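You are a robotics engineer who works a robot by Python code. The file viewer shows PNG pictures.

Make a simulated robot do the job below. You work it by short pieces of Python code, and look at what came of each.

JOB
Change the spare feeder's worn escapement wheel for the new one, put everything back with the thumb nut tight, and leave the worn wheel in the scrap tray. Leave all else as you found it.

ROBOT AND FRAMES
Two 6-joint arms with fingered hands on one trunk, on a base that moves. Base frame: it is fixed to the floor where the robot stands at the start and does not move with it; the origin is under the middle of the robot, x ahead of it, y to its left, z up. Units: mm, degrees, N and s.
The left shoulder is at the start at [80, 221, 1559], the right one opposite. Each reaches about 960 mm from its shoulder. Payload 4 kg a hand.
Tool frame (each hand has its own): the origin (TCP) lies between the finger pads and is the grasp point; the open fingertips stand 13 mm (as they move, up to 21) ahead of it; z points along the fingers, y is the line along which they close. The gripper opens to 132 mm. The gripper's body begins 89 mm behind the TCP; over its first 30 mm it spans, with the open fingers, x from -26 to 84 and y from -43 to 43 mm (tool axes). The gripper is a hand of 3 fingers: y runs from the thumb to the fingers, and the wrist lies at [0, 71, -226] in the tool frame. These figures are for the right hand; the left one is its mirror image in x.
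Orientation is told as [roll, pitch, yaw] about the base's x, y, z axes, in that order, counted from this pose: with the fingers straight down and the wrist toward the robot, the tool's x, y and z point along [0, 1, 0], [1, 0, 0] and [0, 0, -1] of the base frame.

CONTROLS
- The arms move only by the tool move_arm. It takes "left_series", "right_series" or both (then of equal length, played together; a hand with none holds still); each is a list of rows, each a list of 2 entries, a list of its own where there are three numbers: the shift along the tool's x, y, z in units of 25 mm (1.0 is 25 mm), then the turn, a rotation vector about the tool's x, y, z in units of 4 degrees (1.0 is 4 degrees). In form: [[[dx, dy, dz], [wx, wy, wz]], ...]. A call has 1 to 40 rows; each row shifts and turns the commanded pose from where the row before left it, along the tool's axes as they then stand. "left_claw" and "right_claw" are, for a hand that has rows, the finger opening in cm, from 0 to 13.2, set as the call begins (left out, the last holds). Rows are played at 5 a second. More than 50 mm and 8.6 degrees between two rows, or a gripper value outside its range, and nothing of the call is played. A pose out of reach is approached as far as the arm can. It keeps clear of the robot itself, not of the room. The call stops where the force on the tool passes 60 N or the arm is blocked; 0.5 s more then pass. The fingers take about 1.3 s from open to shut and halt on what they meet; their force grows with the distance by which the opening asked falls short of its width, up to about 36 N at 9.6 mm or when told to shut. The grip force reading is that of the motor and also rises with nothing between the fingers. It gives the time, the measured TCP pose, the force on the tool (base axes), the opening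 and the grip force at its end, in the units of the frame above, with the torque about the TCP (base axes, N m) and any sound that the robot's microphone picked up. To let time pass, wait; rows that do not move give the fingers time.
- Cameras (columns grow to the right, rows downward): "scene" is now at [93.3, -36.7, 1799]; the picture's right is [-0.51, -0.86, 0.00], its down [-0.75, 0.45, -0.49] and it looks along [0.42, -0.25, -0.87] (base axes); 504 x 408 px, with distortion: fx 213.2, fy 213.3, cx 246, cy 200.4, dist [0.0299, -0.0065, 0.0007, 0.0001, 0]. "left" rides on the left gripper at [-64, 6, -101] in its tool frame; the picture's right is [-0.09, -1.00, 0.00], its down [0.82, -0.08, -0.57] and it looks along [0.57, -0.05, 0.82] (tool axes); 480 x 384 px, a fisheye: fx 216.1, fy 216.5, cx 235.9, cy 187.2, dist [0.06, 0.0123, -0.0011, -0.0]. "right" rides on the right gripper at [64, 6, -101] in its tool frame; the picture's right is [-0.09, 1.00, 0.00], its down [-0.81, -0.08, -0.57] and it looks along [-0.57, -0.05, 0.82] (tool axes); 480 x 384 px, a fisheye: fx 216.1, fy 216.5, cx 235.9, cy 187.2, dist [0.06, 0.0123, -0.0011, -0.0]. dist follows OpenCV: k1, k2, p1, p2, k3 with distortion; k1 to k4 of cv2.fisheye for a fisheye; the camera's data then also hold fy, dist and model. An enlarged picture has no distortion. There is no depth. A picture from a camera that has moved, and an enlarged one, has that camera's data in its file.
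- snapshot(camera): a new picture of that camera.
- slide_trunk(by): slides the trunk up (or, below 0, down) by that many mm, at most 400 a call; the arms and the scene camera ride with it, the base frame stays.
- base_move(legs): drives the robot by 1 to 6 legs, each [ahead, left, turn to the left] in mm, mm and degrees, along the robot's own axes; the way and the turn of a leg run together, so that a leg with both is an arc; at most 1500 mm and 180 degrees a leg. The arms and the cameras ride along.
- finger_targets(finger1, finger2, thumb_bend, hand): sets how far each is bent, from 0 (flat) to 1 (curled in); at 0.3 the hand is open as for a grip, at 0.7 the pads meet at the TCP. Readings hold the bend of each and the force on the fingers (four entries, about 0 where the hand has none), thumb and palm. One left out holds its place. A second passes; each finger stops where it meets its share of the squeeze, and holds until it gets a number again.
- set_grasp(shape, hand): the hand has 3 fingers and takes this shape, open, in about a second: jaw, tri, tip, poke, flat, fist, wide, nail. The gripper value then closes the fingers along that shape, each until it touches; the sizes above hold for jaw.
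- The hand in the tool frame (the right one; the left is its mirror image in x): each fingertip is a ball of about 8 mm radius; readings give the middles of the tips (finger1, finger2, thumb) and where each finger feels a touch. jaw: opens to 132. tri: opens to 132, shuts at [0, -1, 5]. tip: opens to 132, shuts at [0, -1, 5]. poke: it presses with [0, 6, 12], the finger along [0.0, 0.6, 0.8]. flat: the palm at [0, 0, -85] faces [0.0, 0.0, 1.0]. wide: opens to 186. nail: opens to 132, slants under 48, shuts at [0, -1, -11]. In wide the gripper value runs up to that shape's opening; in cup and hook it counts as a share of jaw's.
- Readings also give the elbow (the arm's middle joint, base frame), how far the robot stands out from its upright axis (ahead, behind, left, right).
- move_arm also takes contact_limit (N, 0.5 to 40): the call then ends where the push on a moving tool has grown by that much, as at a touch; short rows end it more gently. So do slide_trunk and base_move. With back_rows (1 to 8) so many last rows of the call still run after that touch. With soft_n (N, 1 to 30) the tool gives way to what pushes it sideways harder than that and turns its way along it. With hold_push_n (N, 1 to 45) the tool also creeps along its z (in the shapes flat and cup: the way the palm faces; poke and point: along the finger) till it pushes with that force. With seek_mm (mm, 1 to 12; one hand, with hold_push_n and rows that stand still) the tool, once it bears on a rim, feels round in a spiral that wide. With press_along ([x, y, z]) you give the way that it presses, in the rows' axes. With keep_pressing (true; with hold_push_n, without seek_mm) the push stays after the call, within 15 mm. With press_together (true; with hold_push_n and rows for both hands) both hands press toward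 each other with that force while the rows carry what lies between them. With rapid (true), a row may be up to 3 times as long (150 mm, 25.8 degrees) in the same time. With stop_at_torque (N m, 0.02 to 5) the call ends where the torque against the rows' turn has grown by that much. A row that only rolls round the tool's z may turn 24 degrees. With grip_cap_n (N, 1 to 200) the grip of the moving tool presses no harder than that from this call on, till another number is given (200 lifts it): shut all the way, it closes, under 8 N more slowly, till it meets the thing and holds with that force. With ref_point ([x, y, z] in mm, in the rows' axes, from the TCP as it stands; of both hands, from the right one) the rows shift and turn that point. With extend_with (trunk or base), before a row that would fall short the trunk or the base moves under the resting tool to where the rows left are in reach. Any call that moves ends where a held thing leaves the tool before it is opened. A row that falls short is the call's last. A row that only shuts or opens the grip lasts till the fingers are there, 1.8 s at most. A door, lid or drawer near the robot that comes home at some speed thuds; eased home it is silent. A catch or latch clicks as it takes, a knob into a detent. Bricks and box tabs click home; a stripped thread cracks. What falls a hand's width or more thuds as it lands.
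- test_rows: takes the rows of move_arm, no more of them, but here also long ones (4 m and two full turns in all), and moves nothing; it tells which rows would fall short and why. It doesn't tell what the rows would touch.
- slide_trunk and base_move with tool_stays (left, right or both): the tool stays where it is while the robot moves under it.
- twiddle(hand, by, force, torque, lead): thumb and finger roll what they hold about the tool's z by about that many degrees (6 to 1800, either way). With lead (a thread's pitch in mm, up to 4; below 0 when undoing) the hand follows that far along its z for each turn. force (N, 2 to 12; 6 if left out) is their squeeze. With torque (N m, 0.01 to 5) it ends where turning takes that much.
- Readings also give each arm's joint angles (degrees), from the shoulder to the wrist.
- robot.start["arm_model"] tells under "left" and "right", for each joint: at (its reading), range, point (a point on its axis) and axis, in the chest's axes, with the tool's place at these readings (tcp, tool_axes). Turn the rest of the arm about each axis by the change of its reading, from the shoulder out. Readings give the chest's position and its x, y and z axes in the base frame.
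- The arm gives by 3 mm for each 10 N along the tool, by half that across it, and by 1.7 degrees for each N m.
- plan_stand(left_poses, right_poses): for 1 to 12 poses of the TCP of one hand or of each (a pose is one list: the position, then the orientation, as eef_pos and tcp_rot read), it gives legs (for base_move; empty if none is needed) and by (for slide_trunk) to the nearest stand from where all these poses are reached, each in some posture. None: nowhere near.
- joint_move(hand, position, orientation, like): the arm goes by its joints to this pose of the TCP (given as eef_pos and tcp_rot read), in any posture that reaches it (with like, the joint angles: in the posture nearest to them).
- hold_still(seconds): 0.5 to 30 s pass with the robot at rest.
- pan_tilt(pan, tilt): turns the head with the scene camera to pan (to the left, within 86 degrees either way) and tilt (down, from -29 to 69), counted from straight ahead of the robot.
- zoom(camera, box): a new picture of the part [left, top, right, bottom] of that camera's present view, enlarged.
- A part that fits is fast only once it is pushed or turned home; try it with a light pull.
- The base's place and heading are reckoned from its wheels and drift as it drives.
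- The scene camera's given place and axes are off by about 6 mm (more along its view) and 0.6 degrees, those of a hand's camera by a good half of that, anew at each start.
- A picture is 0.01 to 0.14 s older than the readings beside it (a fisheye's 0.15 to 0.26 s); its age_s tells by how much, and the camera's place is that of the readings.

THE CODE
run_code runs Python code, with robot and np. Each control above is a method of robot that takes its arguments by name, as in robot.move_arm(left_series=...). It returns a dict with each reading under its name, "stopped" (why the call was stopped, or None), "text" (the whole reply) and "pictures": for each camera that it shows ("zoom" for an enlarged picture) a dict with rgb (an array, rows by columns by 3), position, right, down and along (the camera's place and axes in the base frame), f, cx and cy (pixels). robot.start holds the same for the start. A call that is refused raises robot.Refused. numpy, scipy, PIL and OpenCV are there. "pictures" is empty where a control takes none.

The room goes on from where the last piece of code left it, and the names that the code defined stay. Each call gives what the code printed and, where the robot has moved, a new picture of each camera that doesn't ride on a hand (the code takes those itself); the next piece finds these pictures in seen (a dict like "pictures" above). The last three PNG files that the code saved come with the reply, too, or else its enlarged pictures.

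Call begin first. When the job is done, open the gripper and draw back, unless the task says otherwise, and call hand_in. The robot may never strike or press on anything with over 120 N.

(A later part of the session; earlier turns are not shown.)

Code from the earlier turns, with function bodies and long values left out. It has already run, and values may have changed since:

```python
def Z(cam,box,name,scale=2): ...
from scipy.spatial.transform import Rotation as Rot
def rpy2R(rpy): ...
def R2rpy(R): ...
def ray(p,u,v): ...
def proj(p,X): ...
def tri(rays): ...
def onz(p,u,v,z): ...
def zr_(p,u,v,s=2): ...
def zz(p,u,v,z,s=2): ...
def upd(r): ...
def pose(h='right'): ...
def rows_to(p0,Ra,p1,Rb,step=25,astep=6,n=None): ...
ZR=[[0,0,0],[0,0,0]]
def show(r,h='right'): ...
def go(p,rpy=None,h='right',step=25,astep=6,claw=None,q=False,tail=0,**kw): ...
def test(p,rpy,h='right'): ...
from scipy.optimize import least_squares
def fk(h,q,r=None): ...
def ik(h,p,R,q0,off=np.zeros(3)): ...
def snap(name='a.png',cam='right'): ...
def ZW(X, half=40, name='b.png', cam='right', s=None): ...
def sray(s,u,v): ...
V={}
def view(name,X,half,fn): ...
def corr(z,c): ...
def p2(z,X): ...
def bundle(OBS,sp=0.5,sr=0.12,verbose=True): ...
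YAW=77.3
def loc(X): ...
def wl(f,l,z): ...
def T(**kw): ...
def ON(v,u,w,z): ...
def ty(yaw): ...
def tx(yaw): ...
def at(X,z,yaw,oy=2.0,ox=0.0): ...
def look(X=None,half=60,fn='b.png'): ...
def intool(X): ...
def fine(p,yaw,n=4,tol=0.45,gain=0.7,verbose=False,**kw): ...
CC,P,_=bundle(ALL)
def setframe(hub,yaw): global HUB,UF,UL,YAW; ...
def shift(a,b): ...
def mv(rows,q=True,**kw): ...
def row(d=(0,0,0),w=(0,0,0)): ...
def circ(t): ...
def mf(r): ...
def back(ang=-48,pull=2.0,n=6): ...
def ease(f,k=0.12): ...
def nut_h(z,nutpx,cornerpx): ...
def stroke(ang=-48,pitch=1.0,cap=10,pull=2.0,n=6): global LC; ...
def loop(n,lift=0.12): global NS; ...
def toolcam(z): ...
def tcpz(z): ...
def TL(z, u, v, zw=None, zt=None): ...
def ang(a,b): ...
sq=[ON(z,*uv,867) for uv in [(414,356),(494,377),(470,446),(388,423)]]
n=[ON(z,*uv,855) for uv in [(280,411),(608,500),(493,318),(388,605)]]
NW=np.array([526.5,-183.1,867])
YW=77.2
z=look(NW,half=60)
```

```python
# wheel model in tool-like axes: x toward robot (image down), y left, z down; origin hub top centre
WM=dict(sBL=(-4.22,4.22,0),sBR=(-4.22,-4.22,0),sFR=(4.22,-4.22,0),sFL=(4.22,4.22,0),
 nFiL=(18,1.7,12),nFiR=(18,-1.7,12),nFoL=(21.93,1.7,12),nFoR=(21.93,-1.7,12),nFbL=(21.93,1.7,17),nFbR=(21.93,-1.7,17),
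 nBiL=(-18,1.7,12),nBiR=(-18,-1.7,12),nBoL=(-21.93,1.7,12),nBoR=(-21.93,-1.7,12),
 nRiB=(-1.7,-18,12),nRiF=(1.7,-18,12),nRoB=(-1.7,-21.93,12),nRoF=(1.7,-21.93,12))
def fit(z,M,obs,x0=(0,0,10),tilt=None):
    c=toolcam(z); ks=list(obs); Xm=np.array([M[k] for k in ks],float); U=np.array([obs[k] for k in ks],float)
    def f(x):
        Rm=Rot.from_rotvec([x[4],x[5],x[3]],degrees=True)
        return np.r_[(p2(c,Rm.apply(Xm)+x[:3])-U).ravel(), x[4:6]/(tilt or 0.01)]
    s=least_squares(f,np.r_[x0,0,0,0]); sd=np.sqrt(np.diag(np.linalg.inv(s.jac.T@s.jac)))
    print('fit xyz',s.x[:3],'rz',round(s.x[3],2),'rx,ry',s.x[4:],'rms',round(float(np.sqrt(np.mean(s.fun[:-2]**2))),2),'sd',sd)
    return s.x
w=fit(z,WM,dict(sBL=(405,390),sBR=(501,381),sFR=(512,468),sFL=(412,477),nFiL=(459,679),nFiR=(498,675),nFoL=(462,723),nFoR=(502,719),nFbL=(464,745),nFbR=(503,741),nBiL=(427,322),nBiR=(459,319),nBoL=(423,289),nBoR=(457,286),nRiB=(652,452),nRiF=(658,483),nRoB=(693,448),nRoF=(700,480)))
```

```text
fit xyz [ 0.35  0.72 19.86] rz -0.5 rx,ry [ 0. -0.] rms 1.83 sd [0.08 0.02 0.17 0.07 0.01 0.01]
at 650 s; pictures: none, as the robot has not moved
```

```python
mv([row((0.0,w[1]-2.3,0),(0,0,-0.5)),ZR])
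r=mv([row((0,0,3))]*4+[row((0,0,0.7))]*15,contact_limit=1.8,q=False); print(r['right_fingertips'],r.get('right_touch'))
r=mv([ZR]*6,hold_push_n=1.5,q=False); print(r['right_fingertips'],r.get('right_touch'))
r=mv([row((0,0,-1.0))]+[ZR]*3,q=False)
r=mv([ZR]*10,right_claw=0,grip_cap_n=12,q=False); print(r['right_fingertips'],r.get('right_touch'),mf(r))
z=look(NW,half=60); print(tcpz(z))
```

```text
t 653.4 stop stopped in row 14 (right hand): the force on the tool changed by as much as was asked; the commanded pose now lies on the row's line, as far along as the tool got pos [525.1, -187.2, 870.6] rot [0.0, 0.1, 77.5] F [-0.5, -1.5, 1.4] T [0.0, 0.03, 0.01] open 24.0 gf 0.0 ff [0.5, 0.0, 0.0, 0.1, 0.0, 0.1]
[[11.6, 19.8, 4.9], [-11.5, 20.3, 5.0], [0.9, -20.7, 4.4]] [[10.5, 19.1, 14.7], None, None]
t 654.8 stop None pos [524.9, -185.6, 870.7] rot [0.0, 0.1, 77.5] F [0.1, -0.6, 2.1] T [0.01, 0.01, 0.01] open 24.0 gf 0.1 ff [1.3, 0.4, 0.0, 0.1, 0.0, 0.1]
[[11.7, 18.8, 5.0], [-11.5, 20.3, 5.0], [0.9, -20.7, 4.4]] [[11.2, 18.6, 14.1], [-9.6, 18.7, 14.2], None]
t 655.7 stop None pos [524.5, -185.6, 870.9] rot [0.0, 0.1, 77.5] F [-0.1, 0.6, 1.1] T [0.0, -0.03, 0.01] open 24.8 gf 0.0 ff [0.3, 0.0, 0.0, 0.0, 0.1, 0.0]
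t 658.1 stop None pos [524.6, -185.7, 870.7] rot [0.0, 0.1, 77.5] F [-0.1, 0.4, 0.4] T [-0.02, -0.01, 0.0] open 13.1 gf 8.5 ff [3.4, 3.4, 0.0, 0.0, 6.7, 0.1]
[[11.4, 11.6, 5.0], [-12.1, 11.7, 4.2], [-0.1, -16.9, 4.4]] [[7.3, 6.4, 5.3], [-7.0, 6.6, 6.2], [0.1, -11.1, 4.0]] [-0.23 -0.08  0.13]
870.8949126321713
at 659 s; pictures: scene, b.png
```

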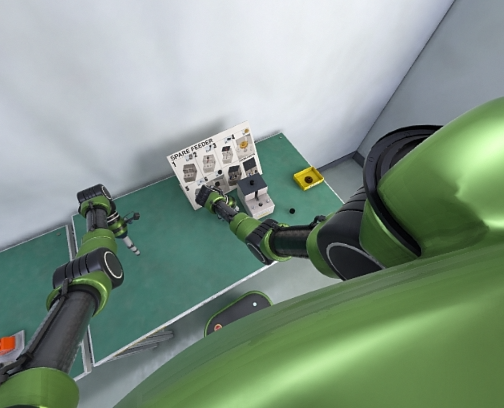

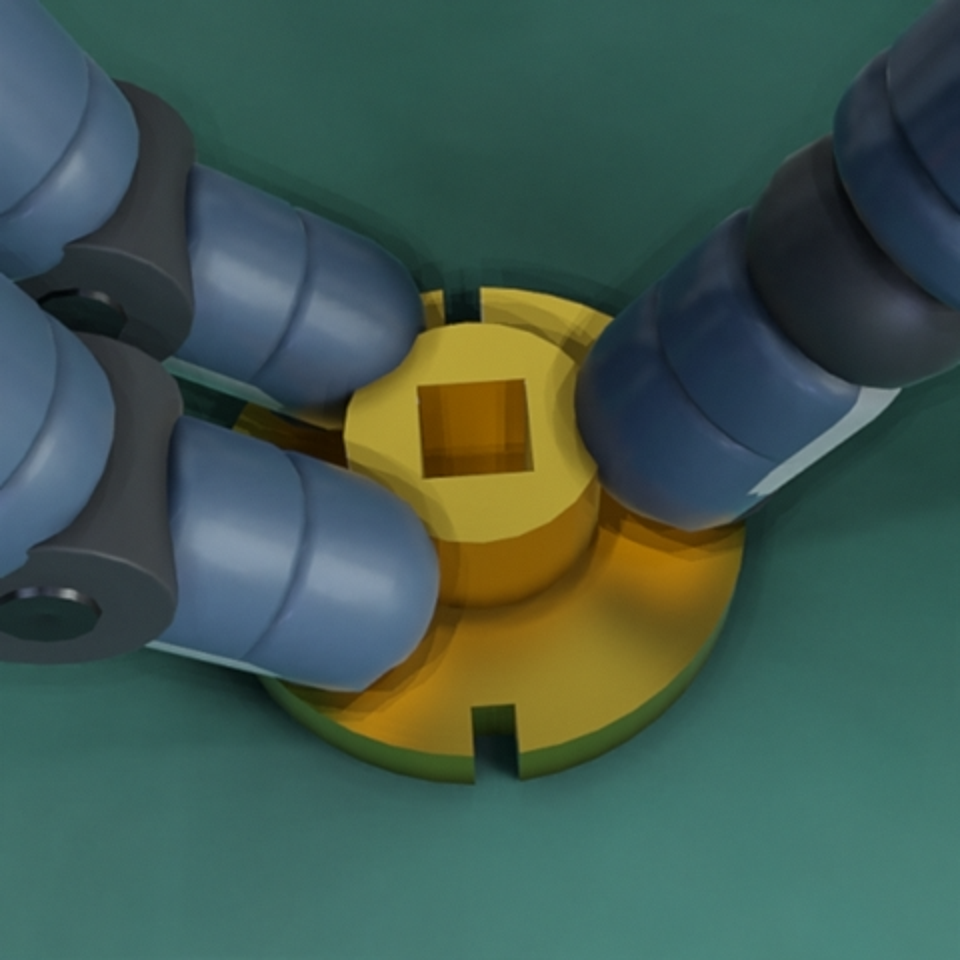

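```python
r=mv([row((0,0,-1.5))]*8+[ZR]*4,q=False); print(r.get('right_touch'),mf(r))
def lookT(pt,half=60,fn='b.png'):
    upd(robot.hold_still(seconds=0.5)); p_,R_=pose(); return look(p_+R_@np.array(pt,float),half,fn)
z=lookT([0,0,8],55); print(tcpz(z))
```

```text
t 661.1 stop None pos [525.9, -185.7, 883.2] rot [0.0, 0.1, 77.5] F [0.1, 0.2, -1.1] T [-0.01, -0.03, -0.03] open 13.1 gf 12.5 ff [5.6, 5.1, 0.0, 0.1, 9.9, 0.0]
[[7.4, 7.0, 5.1], [-7.2, 6.7, 5.4], [0.7, -9.2, 4.8]] [-0.22 -0.36 -0.9 ]
882.9449126321713
at 662 s; pictures: scene, b.png
```

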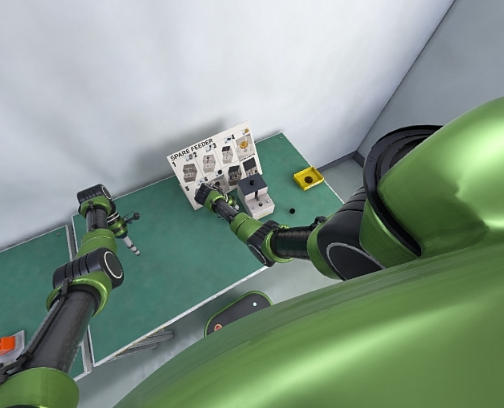

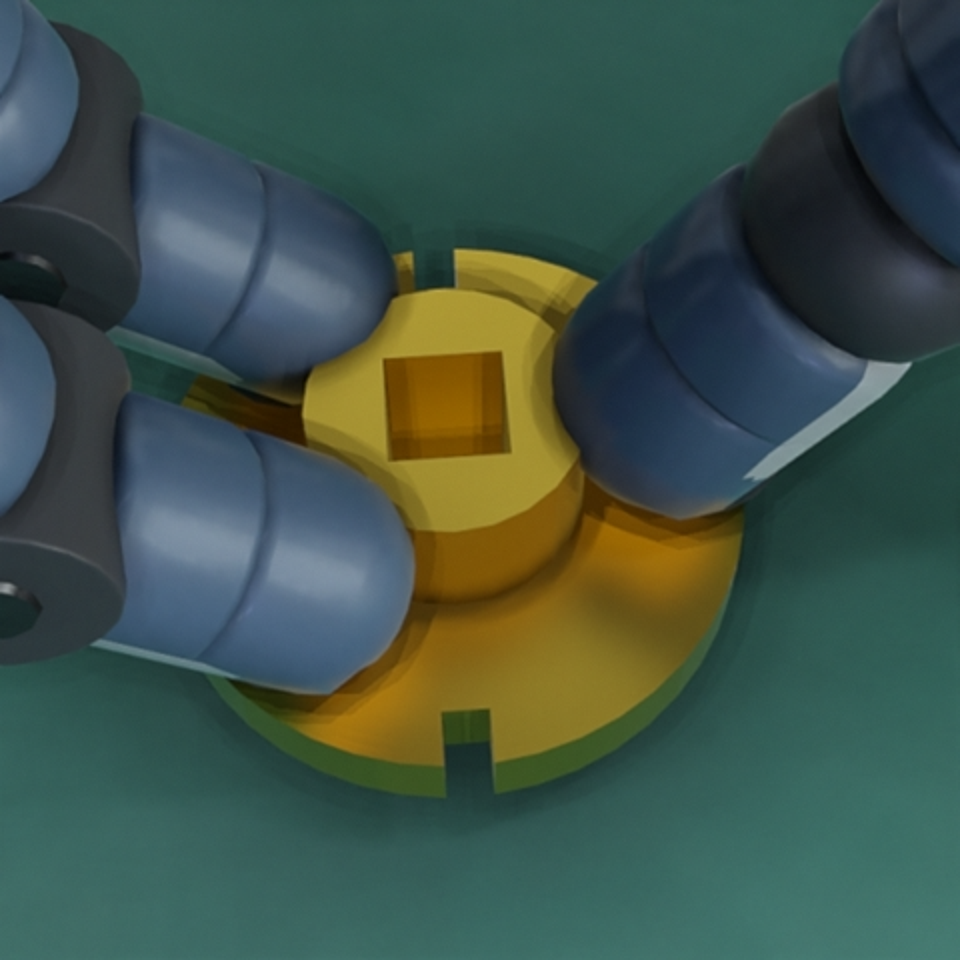

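```python
V['newheld']=z
wobs=dict(sBL=(383,359),sBR=(502,351),sFR=(511,453),sFL=(389,461),nFiL=(442,712),nFiR=(490,709),nFoL=(444,766),nFoR=(493,763),nFbL=(447,797),nFbR=(495,793),nBoL=(413,252),nBoR=(454,248))
wh=fit(z,WM,wobs,tilt=2)
wh=fit(z,WM,wobs)
# worn wheel on the shaft, for reference
w0=fit(V['wheel0'],WM,dict(sBL=(415,355),sBR=(500,349),sFR=(505,426),sFL=(421,433),nFiL=(463,612),nFiR=(497,609),nFbL=(467,670),nFbR=(502,666),nBiL=(435,296),nBiR=(467,293),nRiB=(636,407),nRiF=(640,437),nRoB=(672,403),nRoF=(678,437)))
OBS3={'K':dict(hBL=(424,397),hBR=(490,392),hFL=(428,446),hFR=(496,441),pin=(162,449),stud=(751,388),lTL=(220,803),lTR=(738,762),lBL=(232,852),lBR=(726,811),botR=(828,921),wL=(62,294),wR=(793,249),screw=(425,166),slotL=(420,190),slotR=(440,189)),
'L':dict(hBL=(421,351),hBR=(486,346),hFL=(426,412),hFR=(491,406),pin=(151,412),stud=(760,342),lTL=(215,758),lTR=(745,700),lBL=(231,783),lBR=(733,726),botL=(132,855),botR=(829,776),wL=(58,183),wR=(795,121),screw=(420,42),slotL=(414,69),slotR=(435,68)),
'M':dict(shaft=(449,421),pin=(128,449),stud=(765,373),lTL=(198,825),lTR=(759,770),lBL=(216,870),lBR=(749,816),botR=(869,915),wL=(34,253),wR=(820,193),screw=(421,105),slotL=(413,134),slotR=(436,133)),
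'N':dict(shaft=(443,386),pin=(124,416),stud=(763,343),lTL=(191,769),lTR=(748,706),botL=(98,828),botR=(827,741),wL=(25,138),wR=(790,70),slotL=(393,16),slotR=(416,15)),
'wheel0':dict(hBL=(415,355),hBR=(500,349),hFR=(505,426),hFL=(421,433),stud=(849,347),lTL=(159,872),lTR=(825,799),lBL=(181,906),lBR=(810,833),botR=(912,880),slotL=(416,29),slotR=(441,28)),
'wheelup':dict(pin=(155,501),stud=(770,429),lTL=(223,840),lTR=(754,783),lBL=(241,862),lBR=(741,803),botL=(148,914),botR=(832,835)),
'J':dict(hBL=(423,431),hBR=(478,428),hFL=(425,473),hFR=(482,470),lTL=(249,783),lTR=(692,748),lBL=(260,830),lBR=(684,796),botL=(163,955),botR=(778,904),pin=(199,479),screw=(422,239),slotL=(417,260),slotR=(436,260)),
'H':dict(hBL=(470,375),hBR=(501,409),hFL=(430,398),hFR=(459,433),lTR=(400,760),lBR=(394,781),wR=(891,586),wL=(488,141))}
CCsave=CC.copy()
C3,P3,_=bundle(OBS3,sp=0.8,sr=0.15)
H3=np.mean([P3[k] for k in ('hBL','hBR','hFL','hFR')],0)
y3=ang(P3['pin'],P3['stud']); print(H3,y3,ang(P3['lTL'],P3['lTR']),ang(P3['wL'],P3['wR']))
R3=rpy2R([0,0,y3])
for k in P3: print(k,R3.T@(P3[k]-H3))
```

```text
fit xyz [-0.76  0.22  3.91] rz 1.27 rx,ry [ 0.38 -1.87] rms 1.59 sd [0.08 0.03 0.17 0.09 0.2  0.17]
fit xyz [-0.69  0.18  3.36] rz 1.22 rx,ry [ 0.   -0.01] rms 2.8 sd [0.08 0.02 0.16 0.08 0.01 0.01]
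fit xyz [-1.49  2.8  22.8 ] rz -0.86 rx,ry [ 0. -0.] rms 2.28 sd [0.12 0.03 0.23 0.1  0.01 0.01]
c [ 4.57 -0.62 -0.    0.17 -0.22  0.02] sd [1.24 1.04 2.5  0.21 0.2  0.26]
[[-0.21  0.45  0.23  0.   -0.04 -0.  ]
 [ 1.2   0.14 -0.36  0.01  0.06 -0.02]
 [-0.05 -0.58 -0.25 -0.01  0.02  0.14]
 [-0.57 -0.57  0.06  0.09 -0.08 -0.03]
 [-0.01  0.88  0.62  0.07  0.01  0.02]
 [ 0.64 -0.01  0.02 -0.1  -0.01  0.06]
 [-0.57 -0.01  0.04 -0.01  0.03 -0.07]
 [ 0.13 -0.32 -0.35 -0.02 -0.04 -0.09]]
K 1.28 [('hFR', [-3.0, 0.2]), ('wL', [4.7, 0.2])]
L 0.86 []
M 0.82 []
N 0.96 []
wheel0 1.16 [('lBR', [-3.2, -0.9])]
wheelup 0.76 []
J 0.85 []
H 1.17 []
[ 471.33 -334.51  950.02] 85.3241387840175 85.79472853867188 85.81963040745148
botL [33.03 55.74 90.7 ]
botR [ 31.53 -57.26  91.33]
hBL [-4.08  4.12 -0.16]
hBR [-3.96 -4.17 -0.45]
hFL [3.97 4.09 0.47]
hFR [ 4.07 -4.04  0.14]
lBL [33.89 34.2  48.42]
lBR [ 32.75 -35.16  48.71]
lTL [33.16 34.42 35.96]
lTR [ 32.59 -35.03  35.4 ]
pin [-0.36 38.09  3.12]
screw [-61.81   0.7    9.75]
shaft [-0.33  0.11  2.41]
slotL [-57.57   1.97  10.91]
slotR [-57.44  -1.23  10.89]
stud [ -0.36 -37.73  -2.2 ]
wL [-46.86  56.12  18.57]
wR [-47.82 -55.53  18.21]
at 662 s; pictures: none, as the robot has not moved
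```

```python
FM={k:R3.T@(P3[k]-H3)-np.array([-0.33,0.1,0]) for k in P3}
f0=fit(V['wheel0'],FM,{k:v for k,v in OBS3['wheel0'].items() if k[0]!='h'},tilt=0.2)
print('wheel - feeder',w0-f0)
yw=85.8+1.22
print(test([480,-200,1000],[0,0,yw]).split('\n')[0])
go([515,-186,940],[0,0,80],q=True,step=8)
go([475,-200,1000],[0,0,yw],q=True,step=8)
go([465,-290,1000],[0,0,yw],q=True,step=8)
SH=np.array([471.5,-335.5,946.5])
go(at(SH,1000,yw,oy=0.2,ox=-0.7),[0,0,yw],q=True,step=8)
go(at(SH,976,yw,oy=0.2,ox=-0.7),[0,0,yw],step=5,contact_limit=2.5,tail=3)
z=lookT([5,0,22],75); print(tcpz(z))
```

```text
fit xyz [-1.37  2.88 22.99] rz 0.13 rx,ry [-0.2  -0.09] rms 1.24 sd [0.09 0.07 0.13 0.06 0.1  0.09]
wheel - feeder [-0.11 -0.08 -0.19 -0.99  0.2   0.09]
every row is in reach
t 673.3 stop None pos [469.3, -336.1, 975.9] rot [0.0, 0.2, 87.5] F [-1.5, -0.1, -1.0] T [-0.02, -0.01, 0.02] open 13.4 gf 11.7 ff [6.6, 5.2, 0.0, 0.0, 10.4, 0.1]
976.0999835804719
at 674 s; pictures: scene, b.png
```

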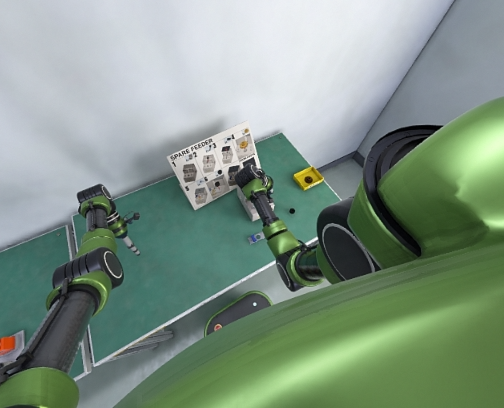

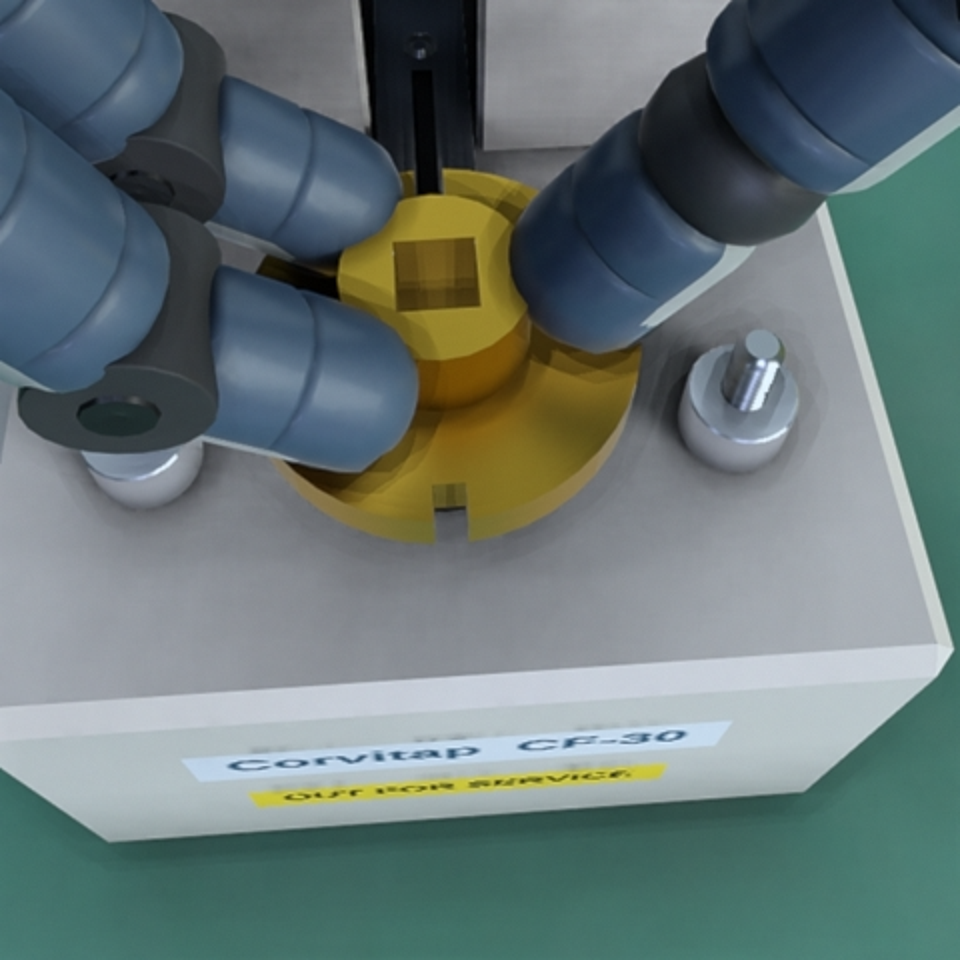

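```python
f1=fit(z,FM,dict(stud=(762,345),lTL=(182,759),lTR=(734,720),lBL=(197,783),lBR=(720,746),botL=(108,842),botR=(803,792),screw=(420,45),slotL=(412,71),slotR=(433,70)),tilt=0.2)
w1=fit(z,WM,dict(sBL=(393,241),sBR=(475,237),sFR=(481,307),sFL=(396,311),nFiL=(433,485),nFiR=(466,483),nFbL=(436,544),nFbR=(469,542),nBoR=(441,169)),tilt=2)
w1b=fit(z,WM,dict(sBL=(393,241),sBR=(475,237),sFR=(481,307),sFL=(396,311),nFiL=(433,485),nFiR=(466,483),nFbL=(436,544),nFbR=(469,542),nBoR=(441,169)))
print(f1-w1,f1-w1b)
```

```text
fit xyz [-2.21  0.05 26.49] rz 2.26 rx,ry [-0.31  0.16] rms 1.33 sd [0.1  0.08 0.13 0.06 0.09 0.09]
fit xyz [-0.6   0.22  3.35] rz 1.2 rx,ry [-0.02 -0.95] rms 1.08 sd [0.15 0.05 0.28 0.18 0.33 0.3 ]
fit xyz [-0.67  0.22  3.32] rz 1.21 rx,ry [-0. -0.] rms 1.32 sd [0.15 0.04 0.28 0.14 0.01 0.01]
[-1.61 -0.17 23.15  1.07 -0.29  1.12] [-1.53 -0.17 23.18  1.05 -0.31  0.17]
at 674 s; pictures: none, as the robot has not moved
```

```python
mv([row((-1.55,-0.17,0),(0,0,0.5)),ZR])
r=mv([row((0,0,1.6))]*4+[ZR]*3,contact_limit=2,q=False)
z=lookT([5,0,22],75); print(tcpz(z))
```

```text
t 676.5 stop None pos [472.6, -336.6, 969.4] rot [0.1, 0.2, 87.0] F [-0.3, -0.6, -0.9] T [0.03, -0.01, 0.03] open 13.4 gf 12.0 ff [6.6, 5.1, 0.0, 0.0, 10.3, 0.1]
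969.8940302364551
at 678 s; pictures: scene, b.png
```

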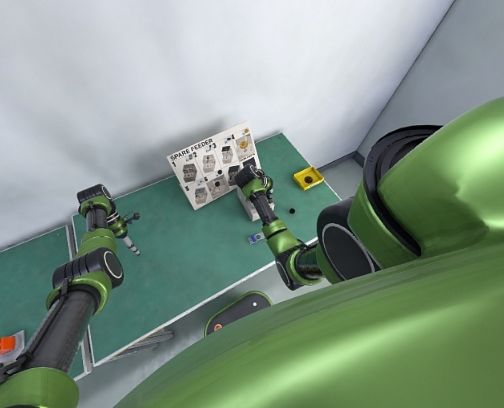

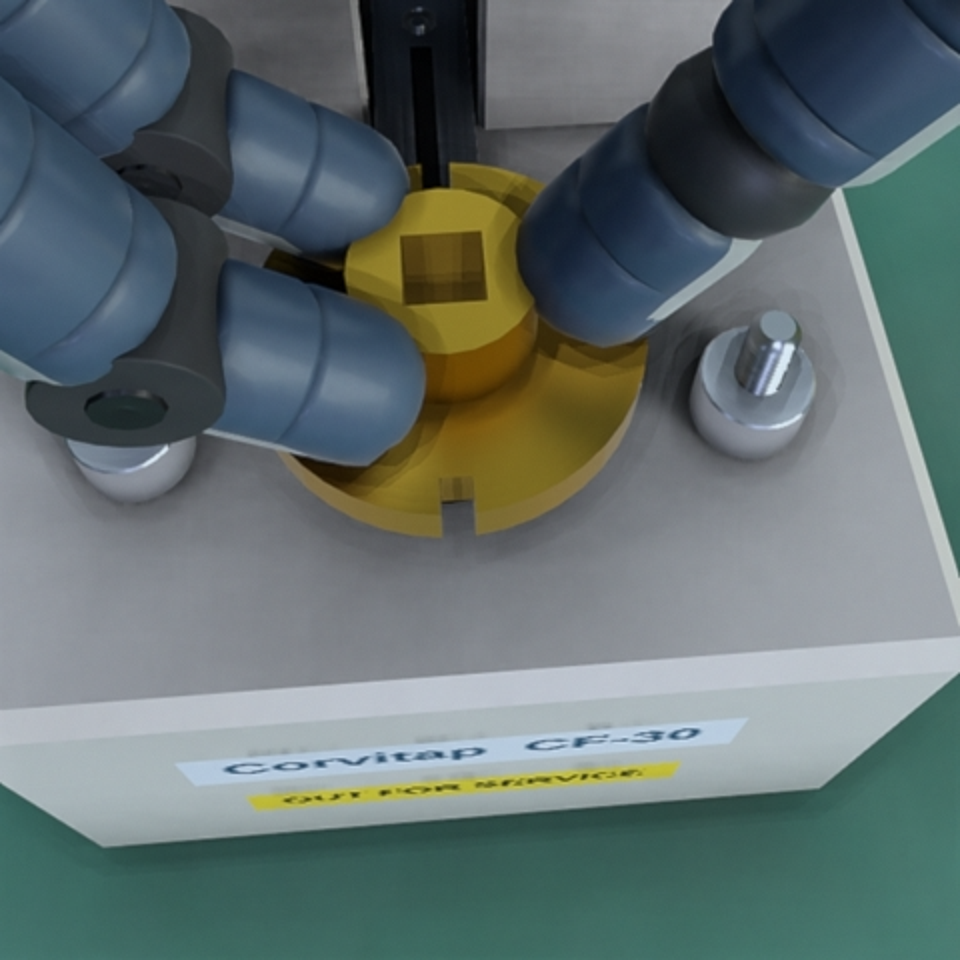

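```python
f1=fit(z,FM,dict(stud=(777,326),lTL=(175,763),lTR=(750,717),lBL=(190,787),lBR=(735,743),botL=(103,848),botR=(818,787),screw=(419,20),slotL=(411,47),slotR=(432,46)),tilt=0.2)
e=f1-w1b; print(e)
if abs(e[0])<1.5 and abs(e[1])<1.5:
    if np.hypot(e[0],e[1])>0.3: mv([row((e[0],e[1],0)),ZR])
    r=mv([row((0,0,0.7))]*12+[ZR]*2,contact_limit=2.5,q=False); print(mf(r))
    z=lookT([5,0,15],70); print(tcpz(z))
```

```text
fit xyz [ 0.01  0.77 20.17] rz 1.75 rx,ry [-0.3   0.08] rms 1.61 sd [0.09 0.08 0.13 0.06 0.09 0.08]
[ 0.69  0.55 16.85  0.54 -0.3   0.08]
t 680.0 stop stopped in row 7 (right hand): the force on the tool changed by as much as was asked; the commanded pose now lies on the row's line, as far along as the tool got pos [471.8, -336.3, 965.9] rot [0.1, 0.2, 87.0] F [-0.1, -1.7, -2.9] T [0.0, 0.0, -0.01] open 13.5 gf 12.0 ff [6.5, 5.3, 0.1, 0.1, 10.9, 0.0]
[-0.1 -1.7 -2.9]
965.6940302364551
at 681 s; pictures: scene, b.png
```

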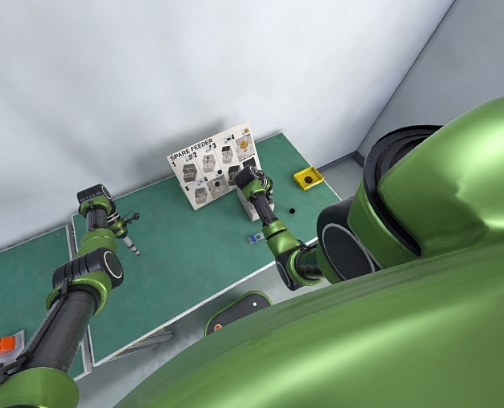

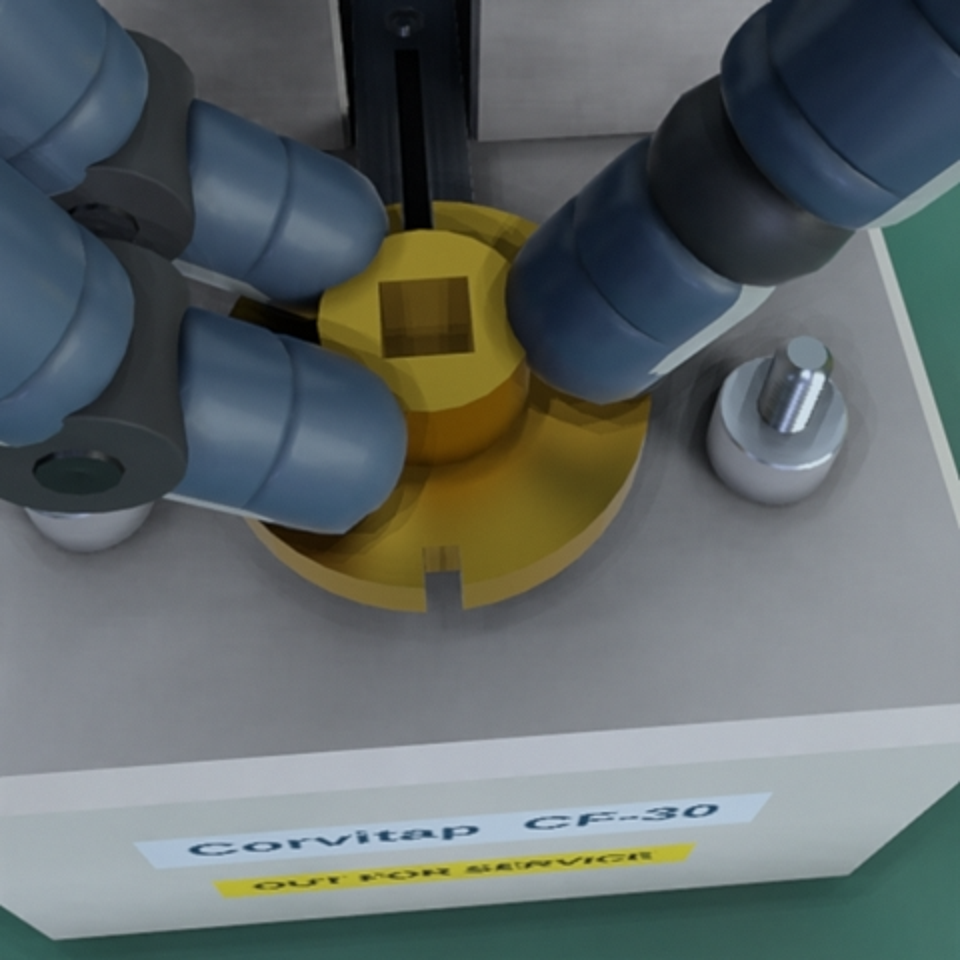

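```python
r=mv([row((0,-0.3,0.3))]+[ZR]*4,q=False); print(mf(r))
for i in range(5):
    r=mv([row((0,0,0.7))]*4+[ZR]*3,contact_limit=5,q=False); f=mf(r); print(f)
    if r['stopped']: break
    if np.hypot(f[0],f[1])>0.8:
        d=pose()[1].T@np.array([f[0],f[1],0])*0.15; mv([row(d),ZR])
z=lookT([5,0,10],70); print(tcpz(z))
```

```text
t 682.1 stop None pos [471.7, -336.8, 965.9] rot [0.1, 0.2, 87.0] F [0.2, 0.3, -1.6] T [-0.01, -0.04, 0.0] open 13.5 gf 12.4 ff [6.7, 5.6, 0.0, 0.1, 10.2, 0.0]
[ 0.27  0.03 -0.92]
t 683.7 stop None pos [472.2, -336.1, 961.7] rot [0.1, 0.2, 87.0] F [0.7, 0.4, -0.8] T [0.02, -0.01, 0.02] open 13.5 gf 12.1 ff [6.7, 5.4, 0.0, 0.0, 10.2, 0.1]
[ 0.09  0.1  -0.99]
t 685.3 stop None pos [471.9, -337.5, 960.5] rot [0.1, 0.2, 87.0] F [0.5, 0.4, -0.5] T [-0.01, -0.04, -0.01] open 13.5 gf 12.1 ff [7.0, 5.6, 0.0, 0.0, 10.1, 0.0]
[ 0.42 -0.05 -0.8 ]
t 686.9 stop None pos [471.1, -336.1, 957.2] rot [0.1, 0.2, 87.0] F [-0.3, -0.3, -1.7] T [-0.03, 0.0, 0.01] open 13.5 gf 12.0 ff [6.9, 5.5, 0.0, 0.0, 10.2, 0.0]
[ 0.16  0.15 -0.66]
t 688.5 stop None pos [472.7, -335.9, 953.9] rot [0.1, 0.2, 87.0] F [-0.6, 0.4, -0.7] T [0.02, 0.01, 0.02] open 13.6 gf 12.2 ff [7.0, 5.6, 0.1, 0.0, 10.1, 0.0]
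[ 0.2  -0.25 -1.09]
t 690.1 stop None pos [472.2, -336.9, 952.7] rot [0.1, 0.2, 87.0] F [0.8, -0.1, 0.7] T [0.02, 0.0, -0.01] open 13.3 gf 12.6 ff [7.1, 5.0, 0.1, 0.1, 10.3, 0.0]
[ 0.07 -0.11  0.29]
952.2440302364552
at 691 s; pictures: scene, b.png
```

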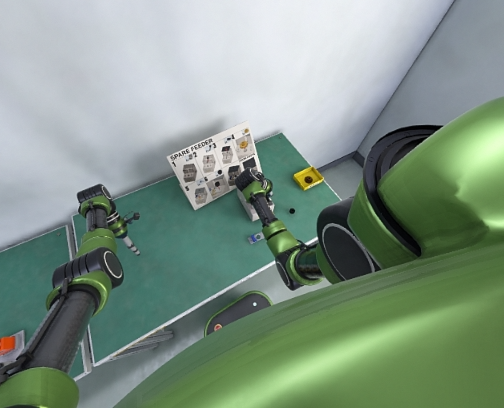

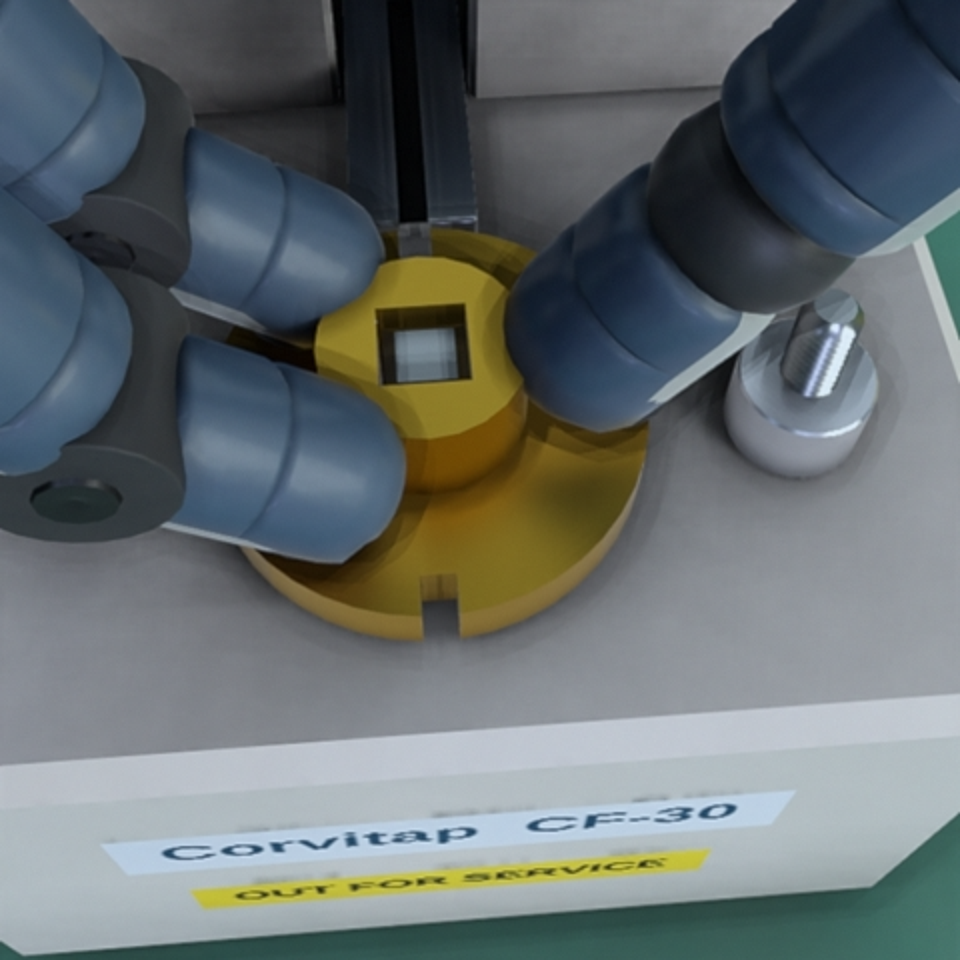

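```python
r=mv([ZR]*8,hold_push_n=5,q=False); print(mf(r),r['text'].split('\n')[-2:])
r=mv([row((0,0,-1.2))]+[ZR]*3,q=False); print(mf(r))
r=mv([ZR]*6,right_claw=2.4,q=False)
r=mv([row((0,0,-4))]*5+[ZR]*2,contact_limit=3,q=False)
z=look(wl(0,0,945),half=65); print(tcpz(z)); V['newon']=z
```

```text
t 692.9 stop None pos [472.2, -337.0, 952.5] rot [0.0, -0.1, 87.0] F [0.4, 0.3, 2.6] T [0.06, -0.06, 0.04] open 13.3 gf 12.0 ff [7.4, 7.2, 0.0, 0.1, 10.4, 0.0]
[-0.22  0.35  3.22] ['chest axes: [[1.0, 0.0, -0.0025], [0.0, 1.0, -0.0001], [0.0025, 0.0001, 1.0]]', 'head pan, tilt: [-30.6, 60.8]']
t 693.8 stop None pos [472.2, -336.9, 952.5] rot [0.1, 0.0, 87.0] F [-0.9, -1.0, 2.3] T [0.01, -0.05, 0.01] open 13.3 gf 12.1 ff [7.0, 6.1, 0.0, 0.0, 11.0, 0.0]
[-0.5  -0.7   2.23]
t 695.8 stop None pos [472.3, -337.0, 952.4] rot [0.1, -0.1, 87.0] F [-0.7, -2.2, 2.9] T [0.02, 0.01, 0.0] open 21.8 gf 0.1 ff [0.0, 1.7, 0.0, 0.0, 1.3, 0.1]
t 697.4 stop None pos [471.1, -337.1, 970.8] rot [0.1, 0.0, 87.0] F [-0.5, -0.3, 0.4] T [-0.01, -0.01, -0.02] open 23.6 gf 0.1 ff [0.0, 0.0, 0.1, 0.0, 0.1, 0.0]
970.7340424554546
at 698 s; pictures: scene, b.png
```

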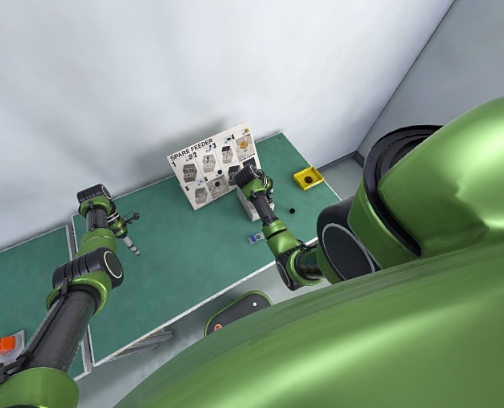

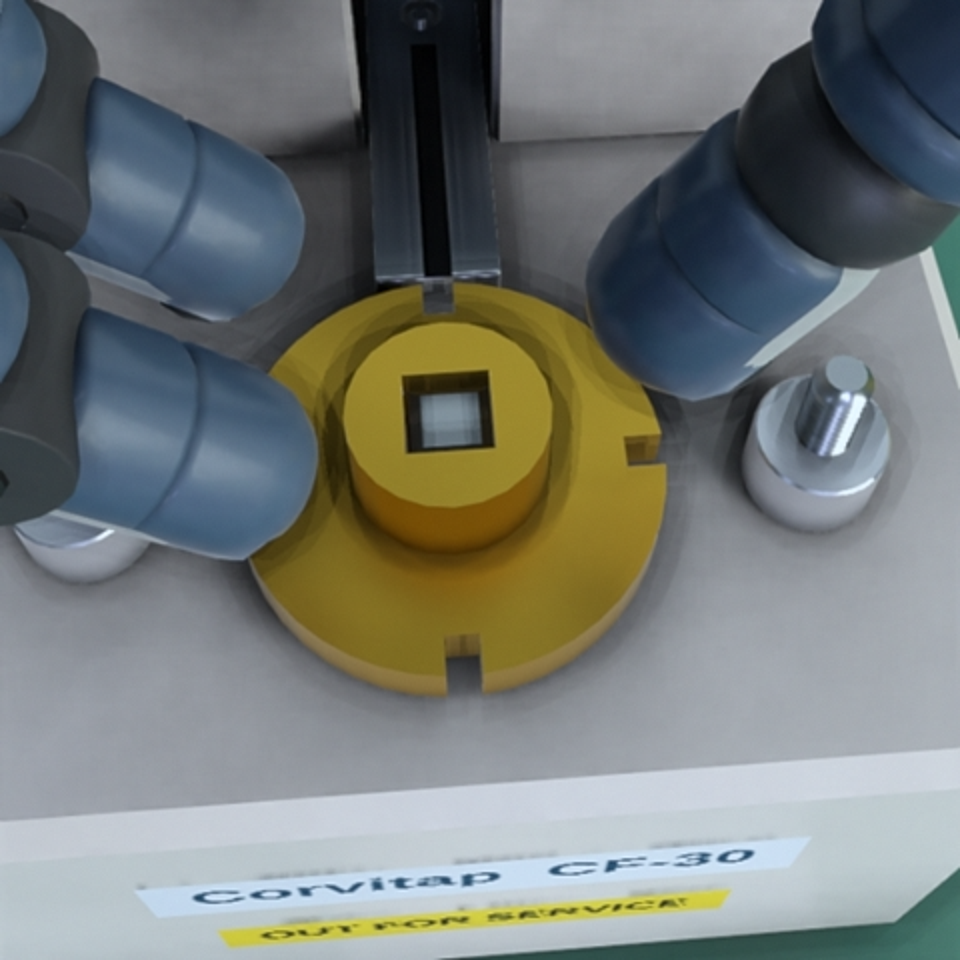

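```python
f1=fit(z,FM,dict(stud=(847,374),lTL=(134,889),lTR=(812,836),lBL=(156,918),lBR=(791,868),botR=(898,921),screw=(420,14),slotL=(412,45),slotR=(437,44)),tilt=0.2)
w1=fit(z,WM,dict(sBL=(402,375),sBR=(489,370),sFR=(495,447),sFL=(407,453),nFiL=(444,636),nFiR=(480,633),nFbL=(447,697),nFbR=(483,693),nBiL=(423,315),nBiR=(454,312),nRiB=(623,436),nRiF=(627,465),nRoB=(660,433),nRoF=(666,463)))
print('wheel-feeder',w1-f1)
zp=V['platedown']
pp={k:ON(zp,*uv,854) for k,uv in dict(pin=(243,422),stud=(809,377),big=(529,402),FL=(169,543),FR=(921,482),BR=(844,274)).items()}
print(pp,ang(pp['pin'],pp['stud']),ang(pp['FL'],pp['FR']))
bb={k:ON(zp,*uv,870) for k,uv in dict(BL=(287,259),BR=(409,249),FL=(302,475),FR=(438,465),V=(357,359)).items()}; print(bb)
go([465,-330,1000],[0,0,YAW],q=True,step=10,claw=2.0)
go([366,-233,990],[0,0,YAW],q=True)
go([365.5,-233,892],[0,0,YAW],step=12,contact_limit=3,tail=3)
z=lookT([0,-20,30],78); print(tcpz(z))
```

```text
fit xyz [-1.    0.18 21.67] rz 1.91 rx,ry [0.03 0.03] rms 0.94 sd [0.08 0.07 0.11 0.06 0.1  0.08]
fit xyz [-0.82  0.31 21.48] rz 0.81 rx,ry [ 0. -0.] rms 1.69 sd [0.11 0.03 0.23 0.1  0.01 0.01]
wheel-feeder [ 0.18  0.12 -0.19 -1.1  -0.03 -0.03]
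{'pin': array([ 368.39, -222.44,  854.  ]), 'stud': array([ 361.48, -298.04,  854.  ]), 'big': array([ 364.55, -260.11,  854.  ]), 'FL': array([ 353.93, -211.4 ,  854.  ]), 'FR': array([ 344.97, -306.3 ,  854.  ]), 'BR': array([ 375.91, -309.22,  854.  ])} 84.77785511821152 84.60645768626954
{'BL': array([ 382.26, -231.03,  870.  ]), 'BR': array([ 380.99, -246.66,  870.  ]), 'FL': array([ 353.22, -228.46,  870.  ]), 'FR': array([ 351.67, -243.96,  870.  ]), 'V': array([ 366.64, -237.27,  870.  ])}
t 705.5 stop None pos [367.0, -230.5, 889.8] rot [0.0, -0.4, 85.2] F [0.6, 0.2, 0.5] T [0.0, 0.0, 0.0] open 19.4 gf 0.0 ff [0.1, 0.1, 0.0, 0.0, 0.0, 0.1]
890.5218750304842
at 707 s; pictures: scene, b.png
```

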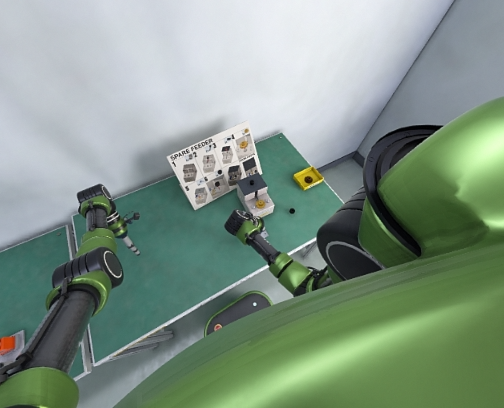

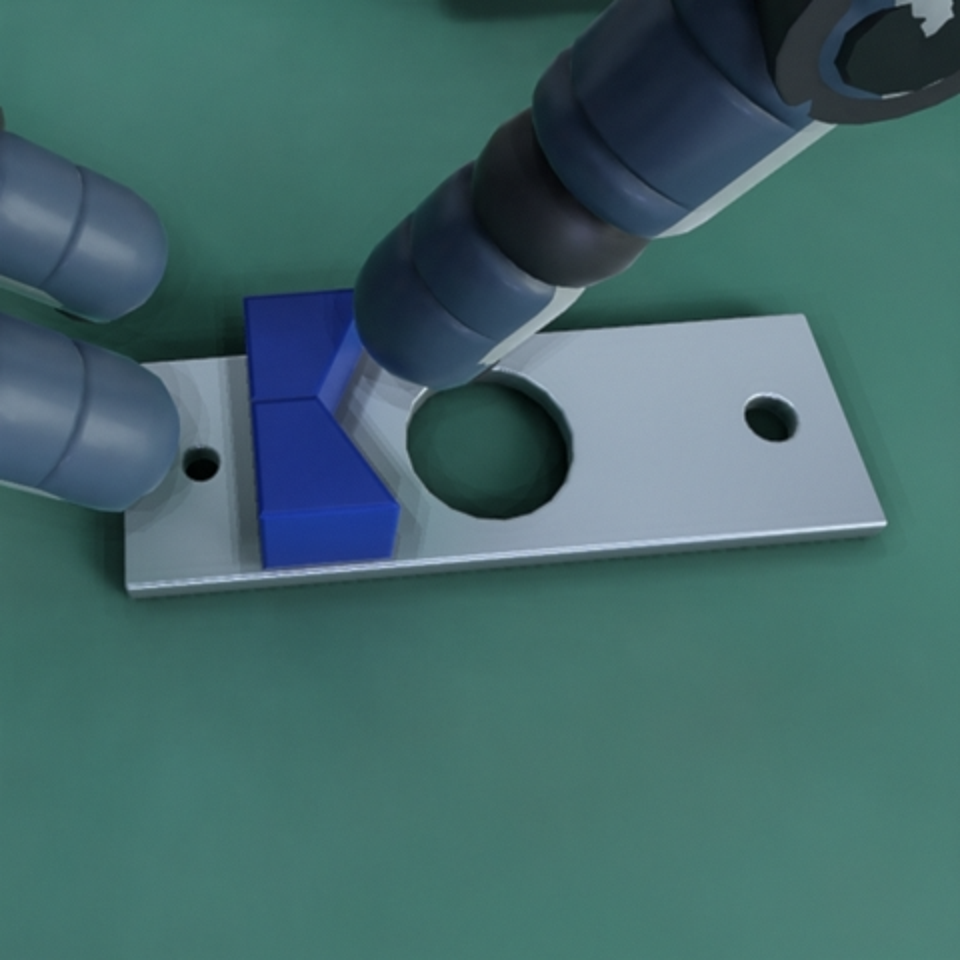

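```python
PM=dict(pin=(0,38,0),stud=(0,-38,0),big=(0,0,0),FL=(15.5,47.7,0),FR=(15.5,-47.7,0),BR=(-15.5,-47.7,0),bBL=(-14.75,30.8,-16),bBR=(-14.75,15.1,-16),bFL=(14.75,30.8,-16),bFR=(14.75,15.1,-16),bV=(0,23.1,-16),bM=(0,30.8,-16),cFL=(14.9,30.9,0),cFR=(14.9,15.1,0))
p1=fit(z,PM,dict(pin=(200,463),stud=(771,417),big=(490,441),FL=(127,585),FR=(886,519),BR=(804,314),bBL=(245,298),bFL=(260,515),bFR=(398,504),bV=(317,398),bM=(253,402),cFL=(265,568),cFR=(393,558)),x0=(0,-26,37),tilt=0.2)
pg=fit(V['plategrip'],PM,dict(stud=(775,430),FL=(14,630),FR=(911,546),BR=(806,317),bBR=(297,278),bFR=(338,519),cFL=(175,608),cFR=(332,594),bM=(162,406)),x0=(0,-26,17),tilt=0.2)
```

```text
fit xyz [  0.22 -29.21  37.37] rz 0.54 rx,ry [ 0.41 -0.07] rms 1.07 sd [0.09 0.05 0.18 0.08 0.13 0.16]
fit xyz [ -0.81 -26.65  16.96] rz -0.21 rx,ry [0.13 0.1 ] rms 1.4 sd [0.09 0.05 0.15 0.08 0.12 0.16]
at 707 s; pictures: none, as the robot has not moved
```

```python
mv([row((0.3,-2.7,0),(0,0,0.5)),ZR])
r=mv([row((0,0,4))]*4+[row((0,0,1.2))]*4+[ZR]*2,contact_limit=2.5,q=False)
r=mv([ZR]*10,right_claw=0,grip_cap_n=14,q=False); print(r.get('right_touch'),mf(r))
r=mv([ZR]*4,q=False)
z=lookT([0,-22,15],80,'a.png'); print(tcpz(z))
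r=mv([row((0,0,-1.5))]*8+[ZR]*3,q=False); print(r.get('right_touch'),mf(r))
z=lookT([0,-22,15],80); print(tcpz(z))
```

```text
t 709.2 stop None pos [368.8, -234.1, 870.9] rot [0.2, -0.4, 84.7] F [-0.4, -0.3, -0.2] T [0.0, -0.03, -0.03] open 19.4 gf 0.1 ff [0.1, 0.0, 0.0, 0.0, 0.0, 0.1]
t 711.8 stop None pos [368.6, -234.4, 870.7] rot [0.2, -0.4, 84.7] F [-0.5, -0.5, 0.5] T [0.04, 0.01, 0.02] open 7.2 gf 13.5 ff [5.6, 7.1, 0.0, 0.0, 11.8, 0.1]
[[10.8, 3.9, 4.1], [-12.0, 5.5, 5.4], [-1.8, -5.4, 2.9]] [-0.01 -0.01  0.16]
t 712.7 stop None pos [368.6, -234.4, 870.7] rot [0.2, -0.4, 84.7] F [0.2, -0.1, -0.9] T [0.02, -0.03, -0.02] open 7.2 gf 14.5 ff [5.5, 7.1, 0.0, 0.0, 11.8, 0.0]
871.2059825636578
t 716.0 stop None pos [367.8, -234.8, 883.2] rot [0.0, -0.3, 84.8] F [0.8, 0.0, -0.7] T [0.01, -0.01, -0.02] open 7.2 gf 14.3 ff [5.3, 7.2, 0.1, 0.1, 12.0, 0.0]
[[11.5, 4.1, 4.4], [-11.7, 5.0, 3.8], [-2.2, -4.4, 3.5]] [-0.11 -0.02 -0.52]
882.9261735512775
at 717 s; pictures: scene, a.png, b.png
```

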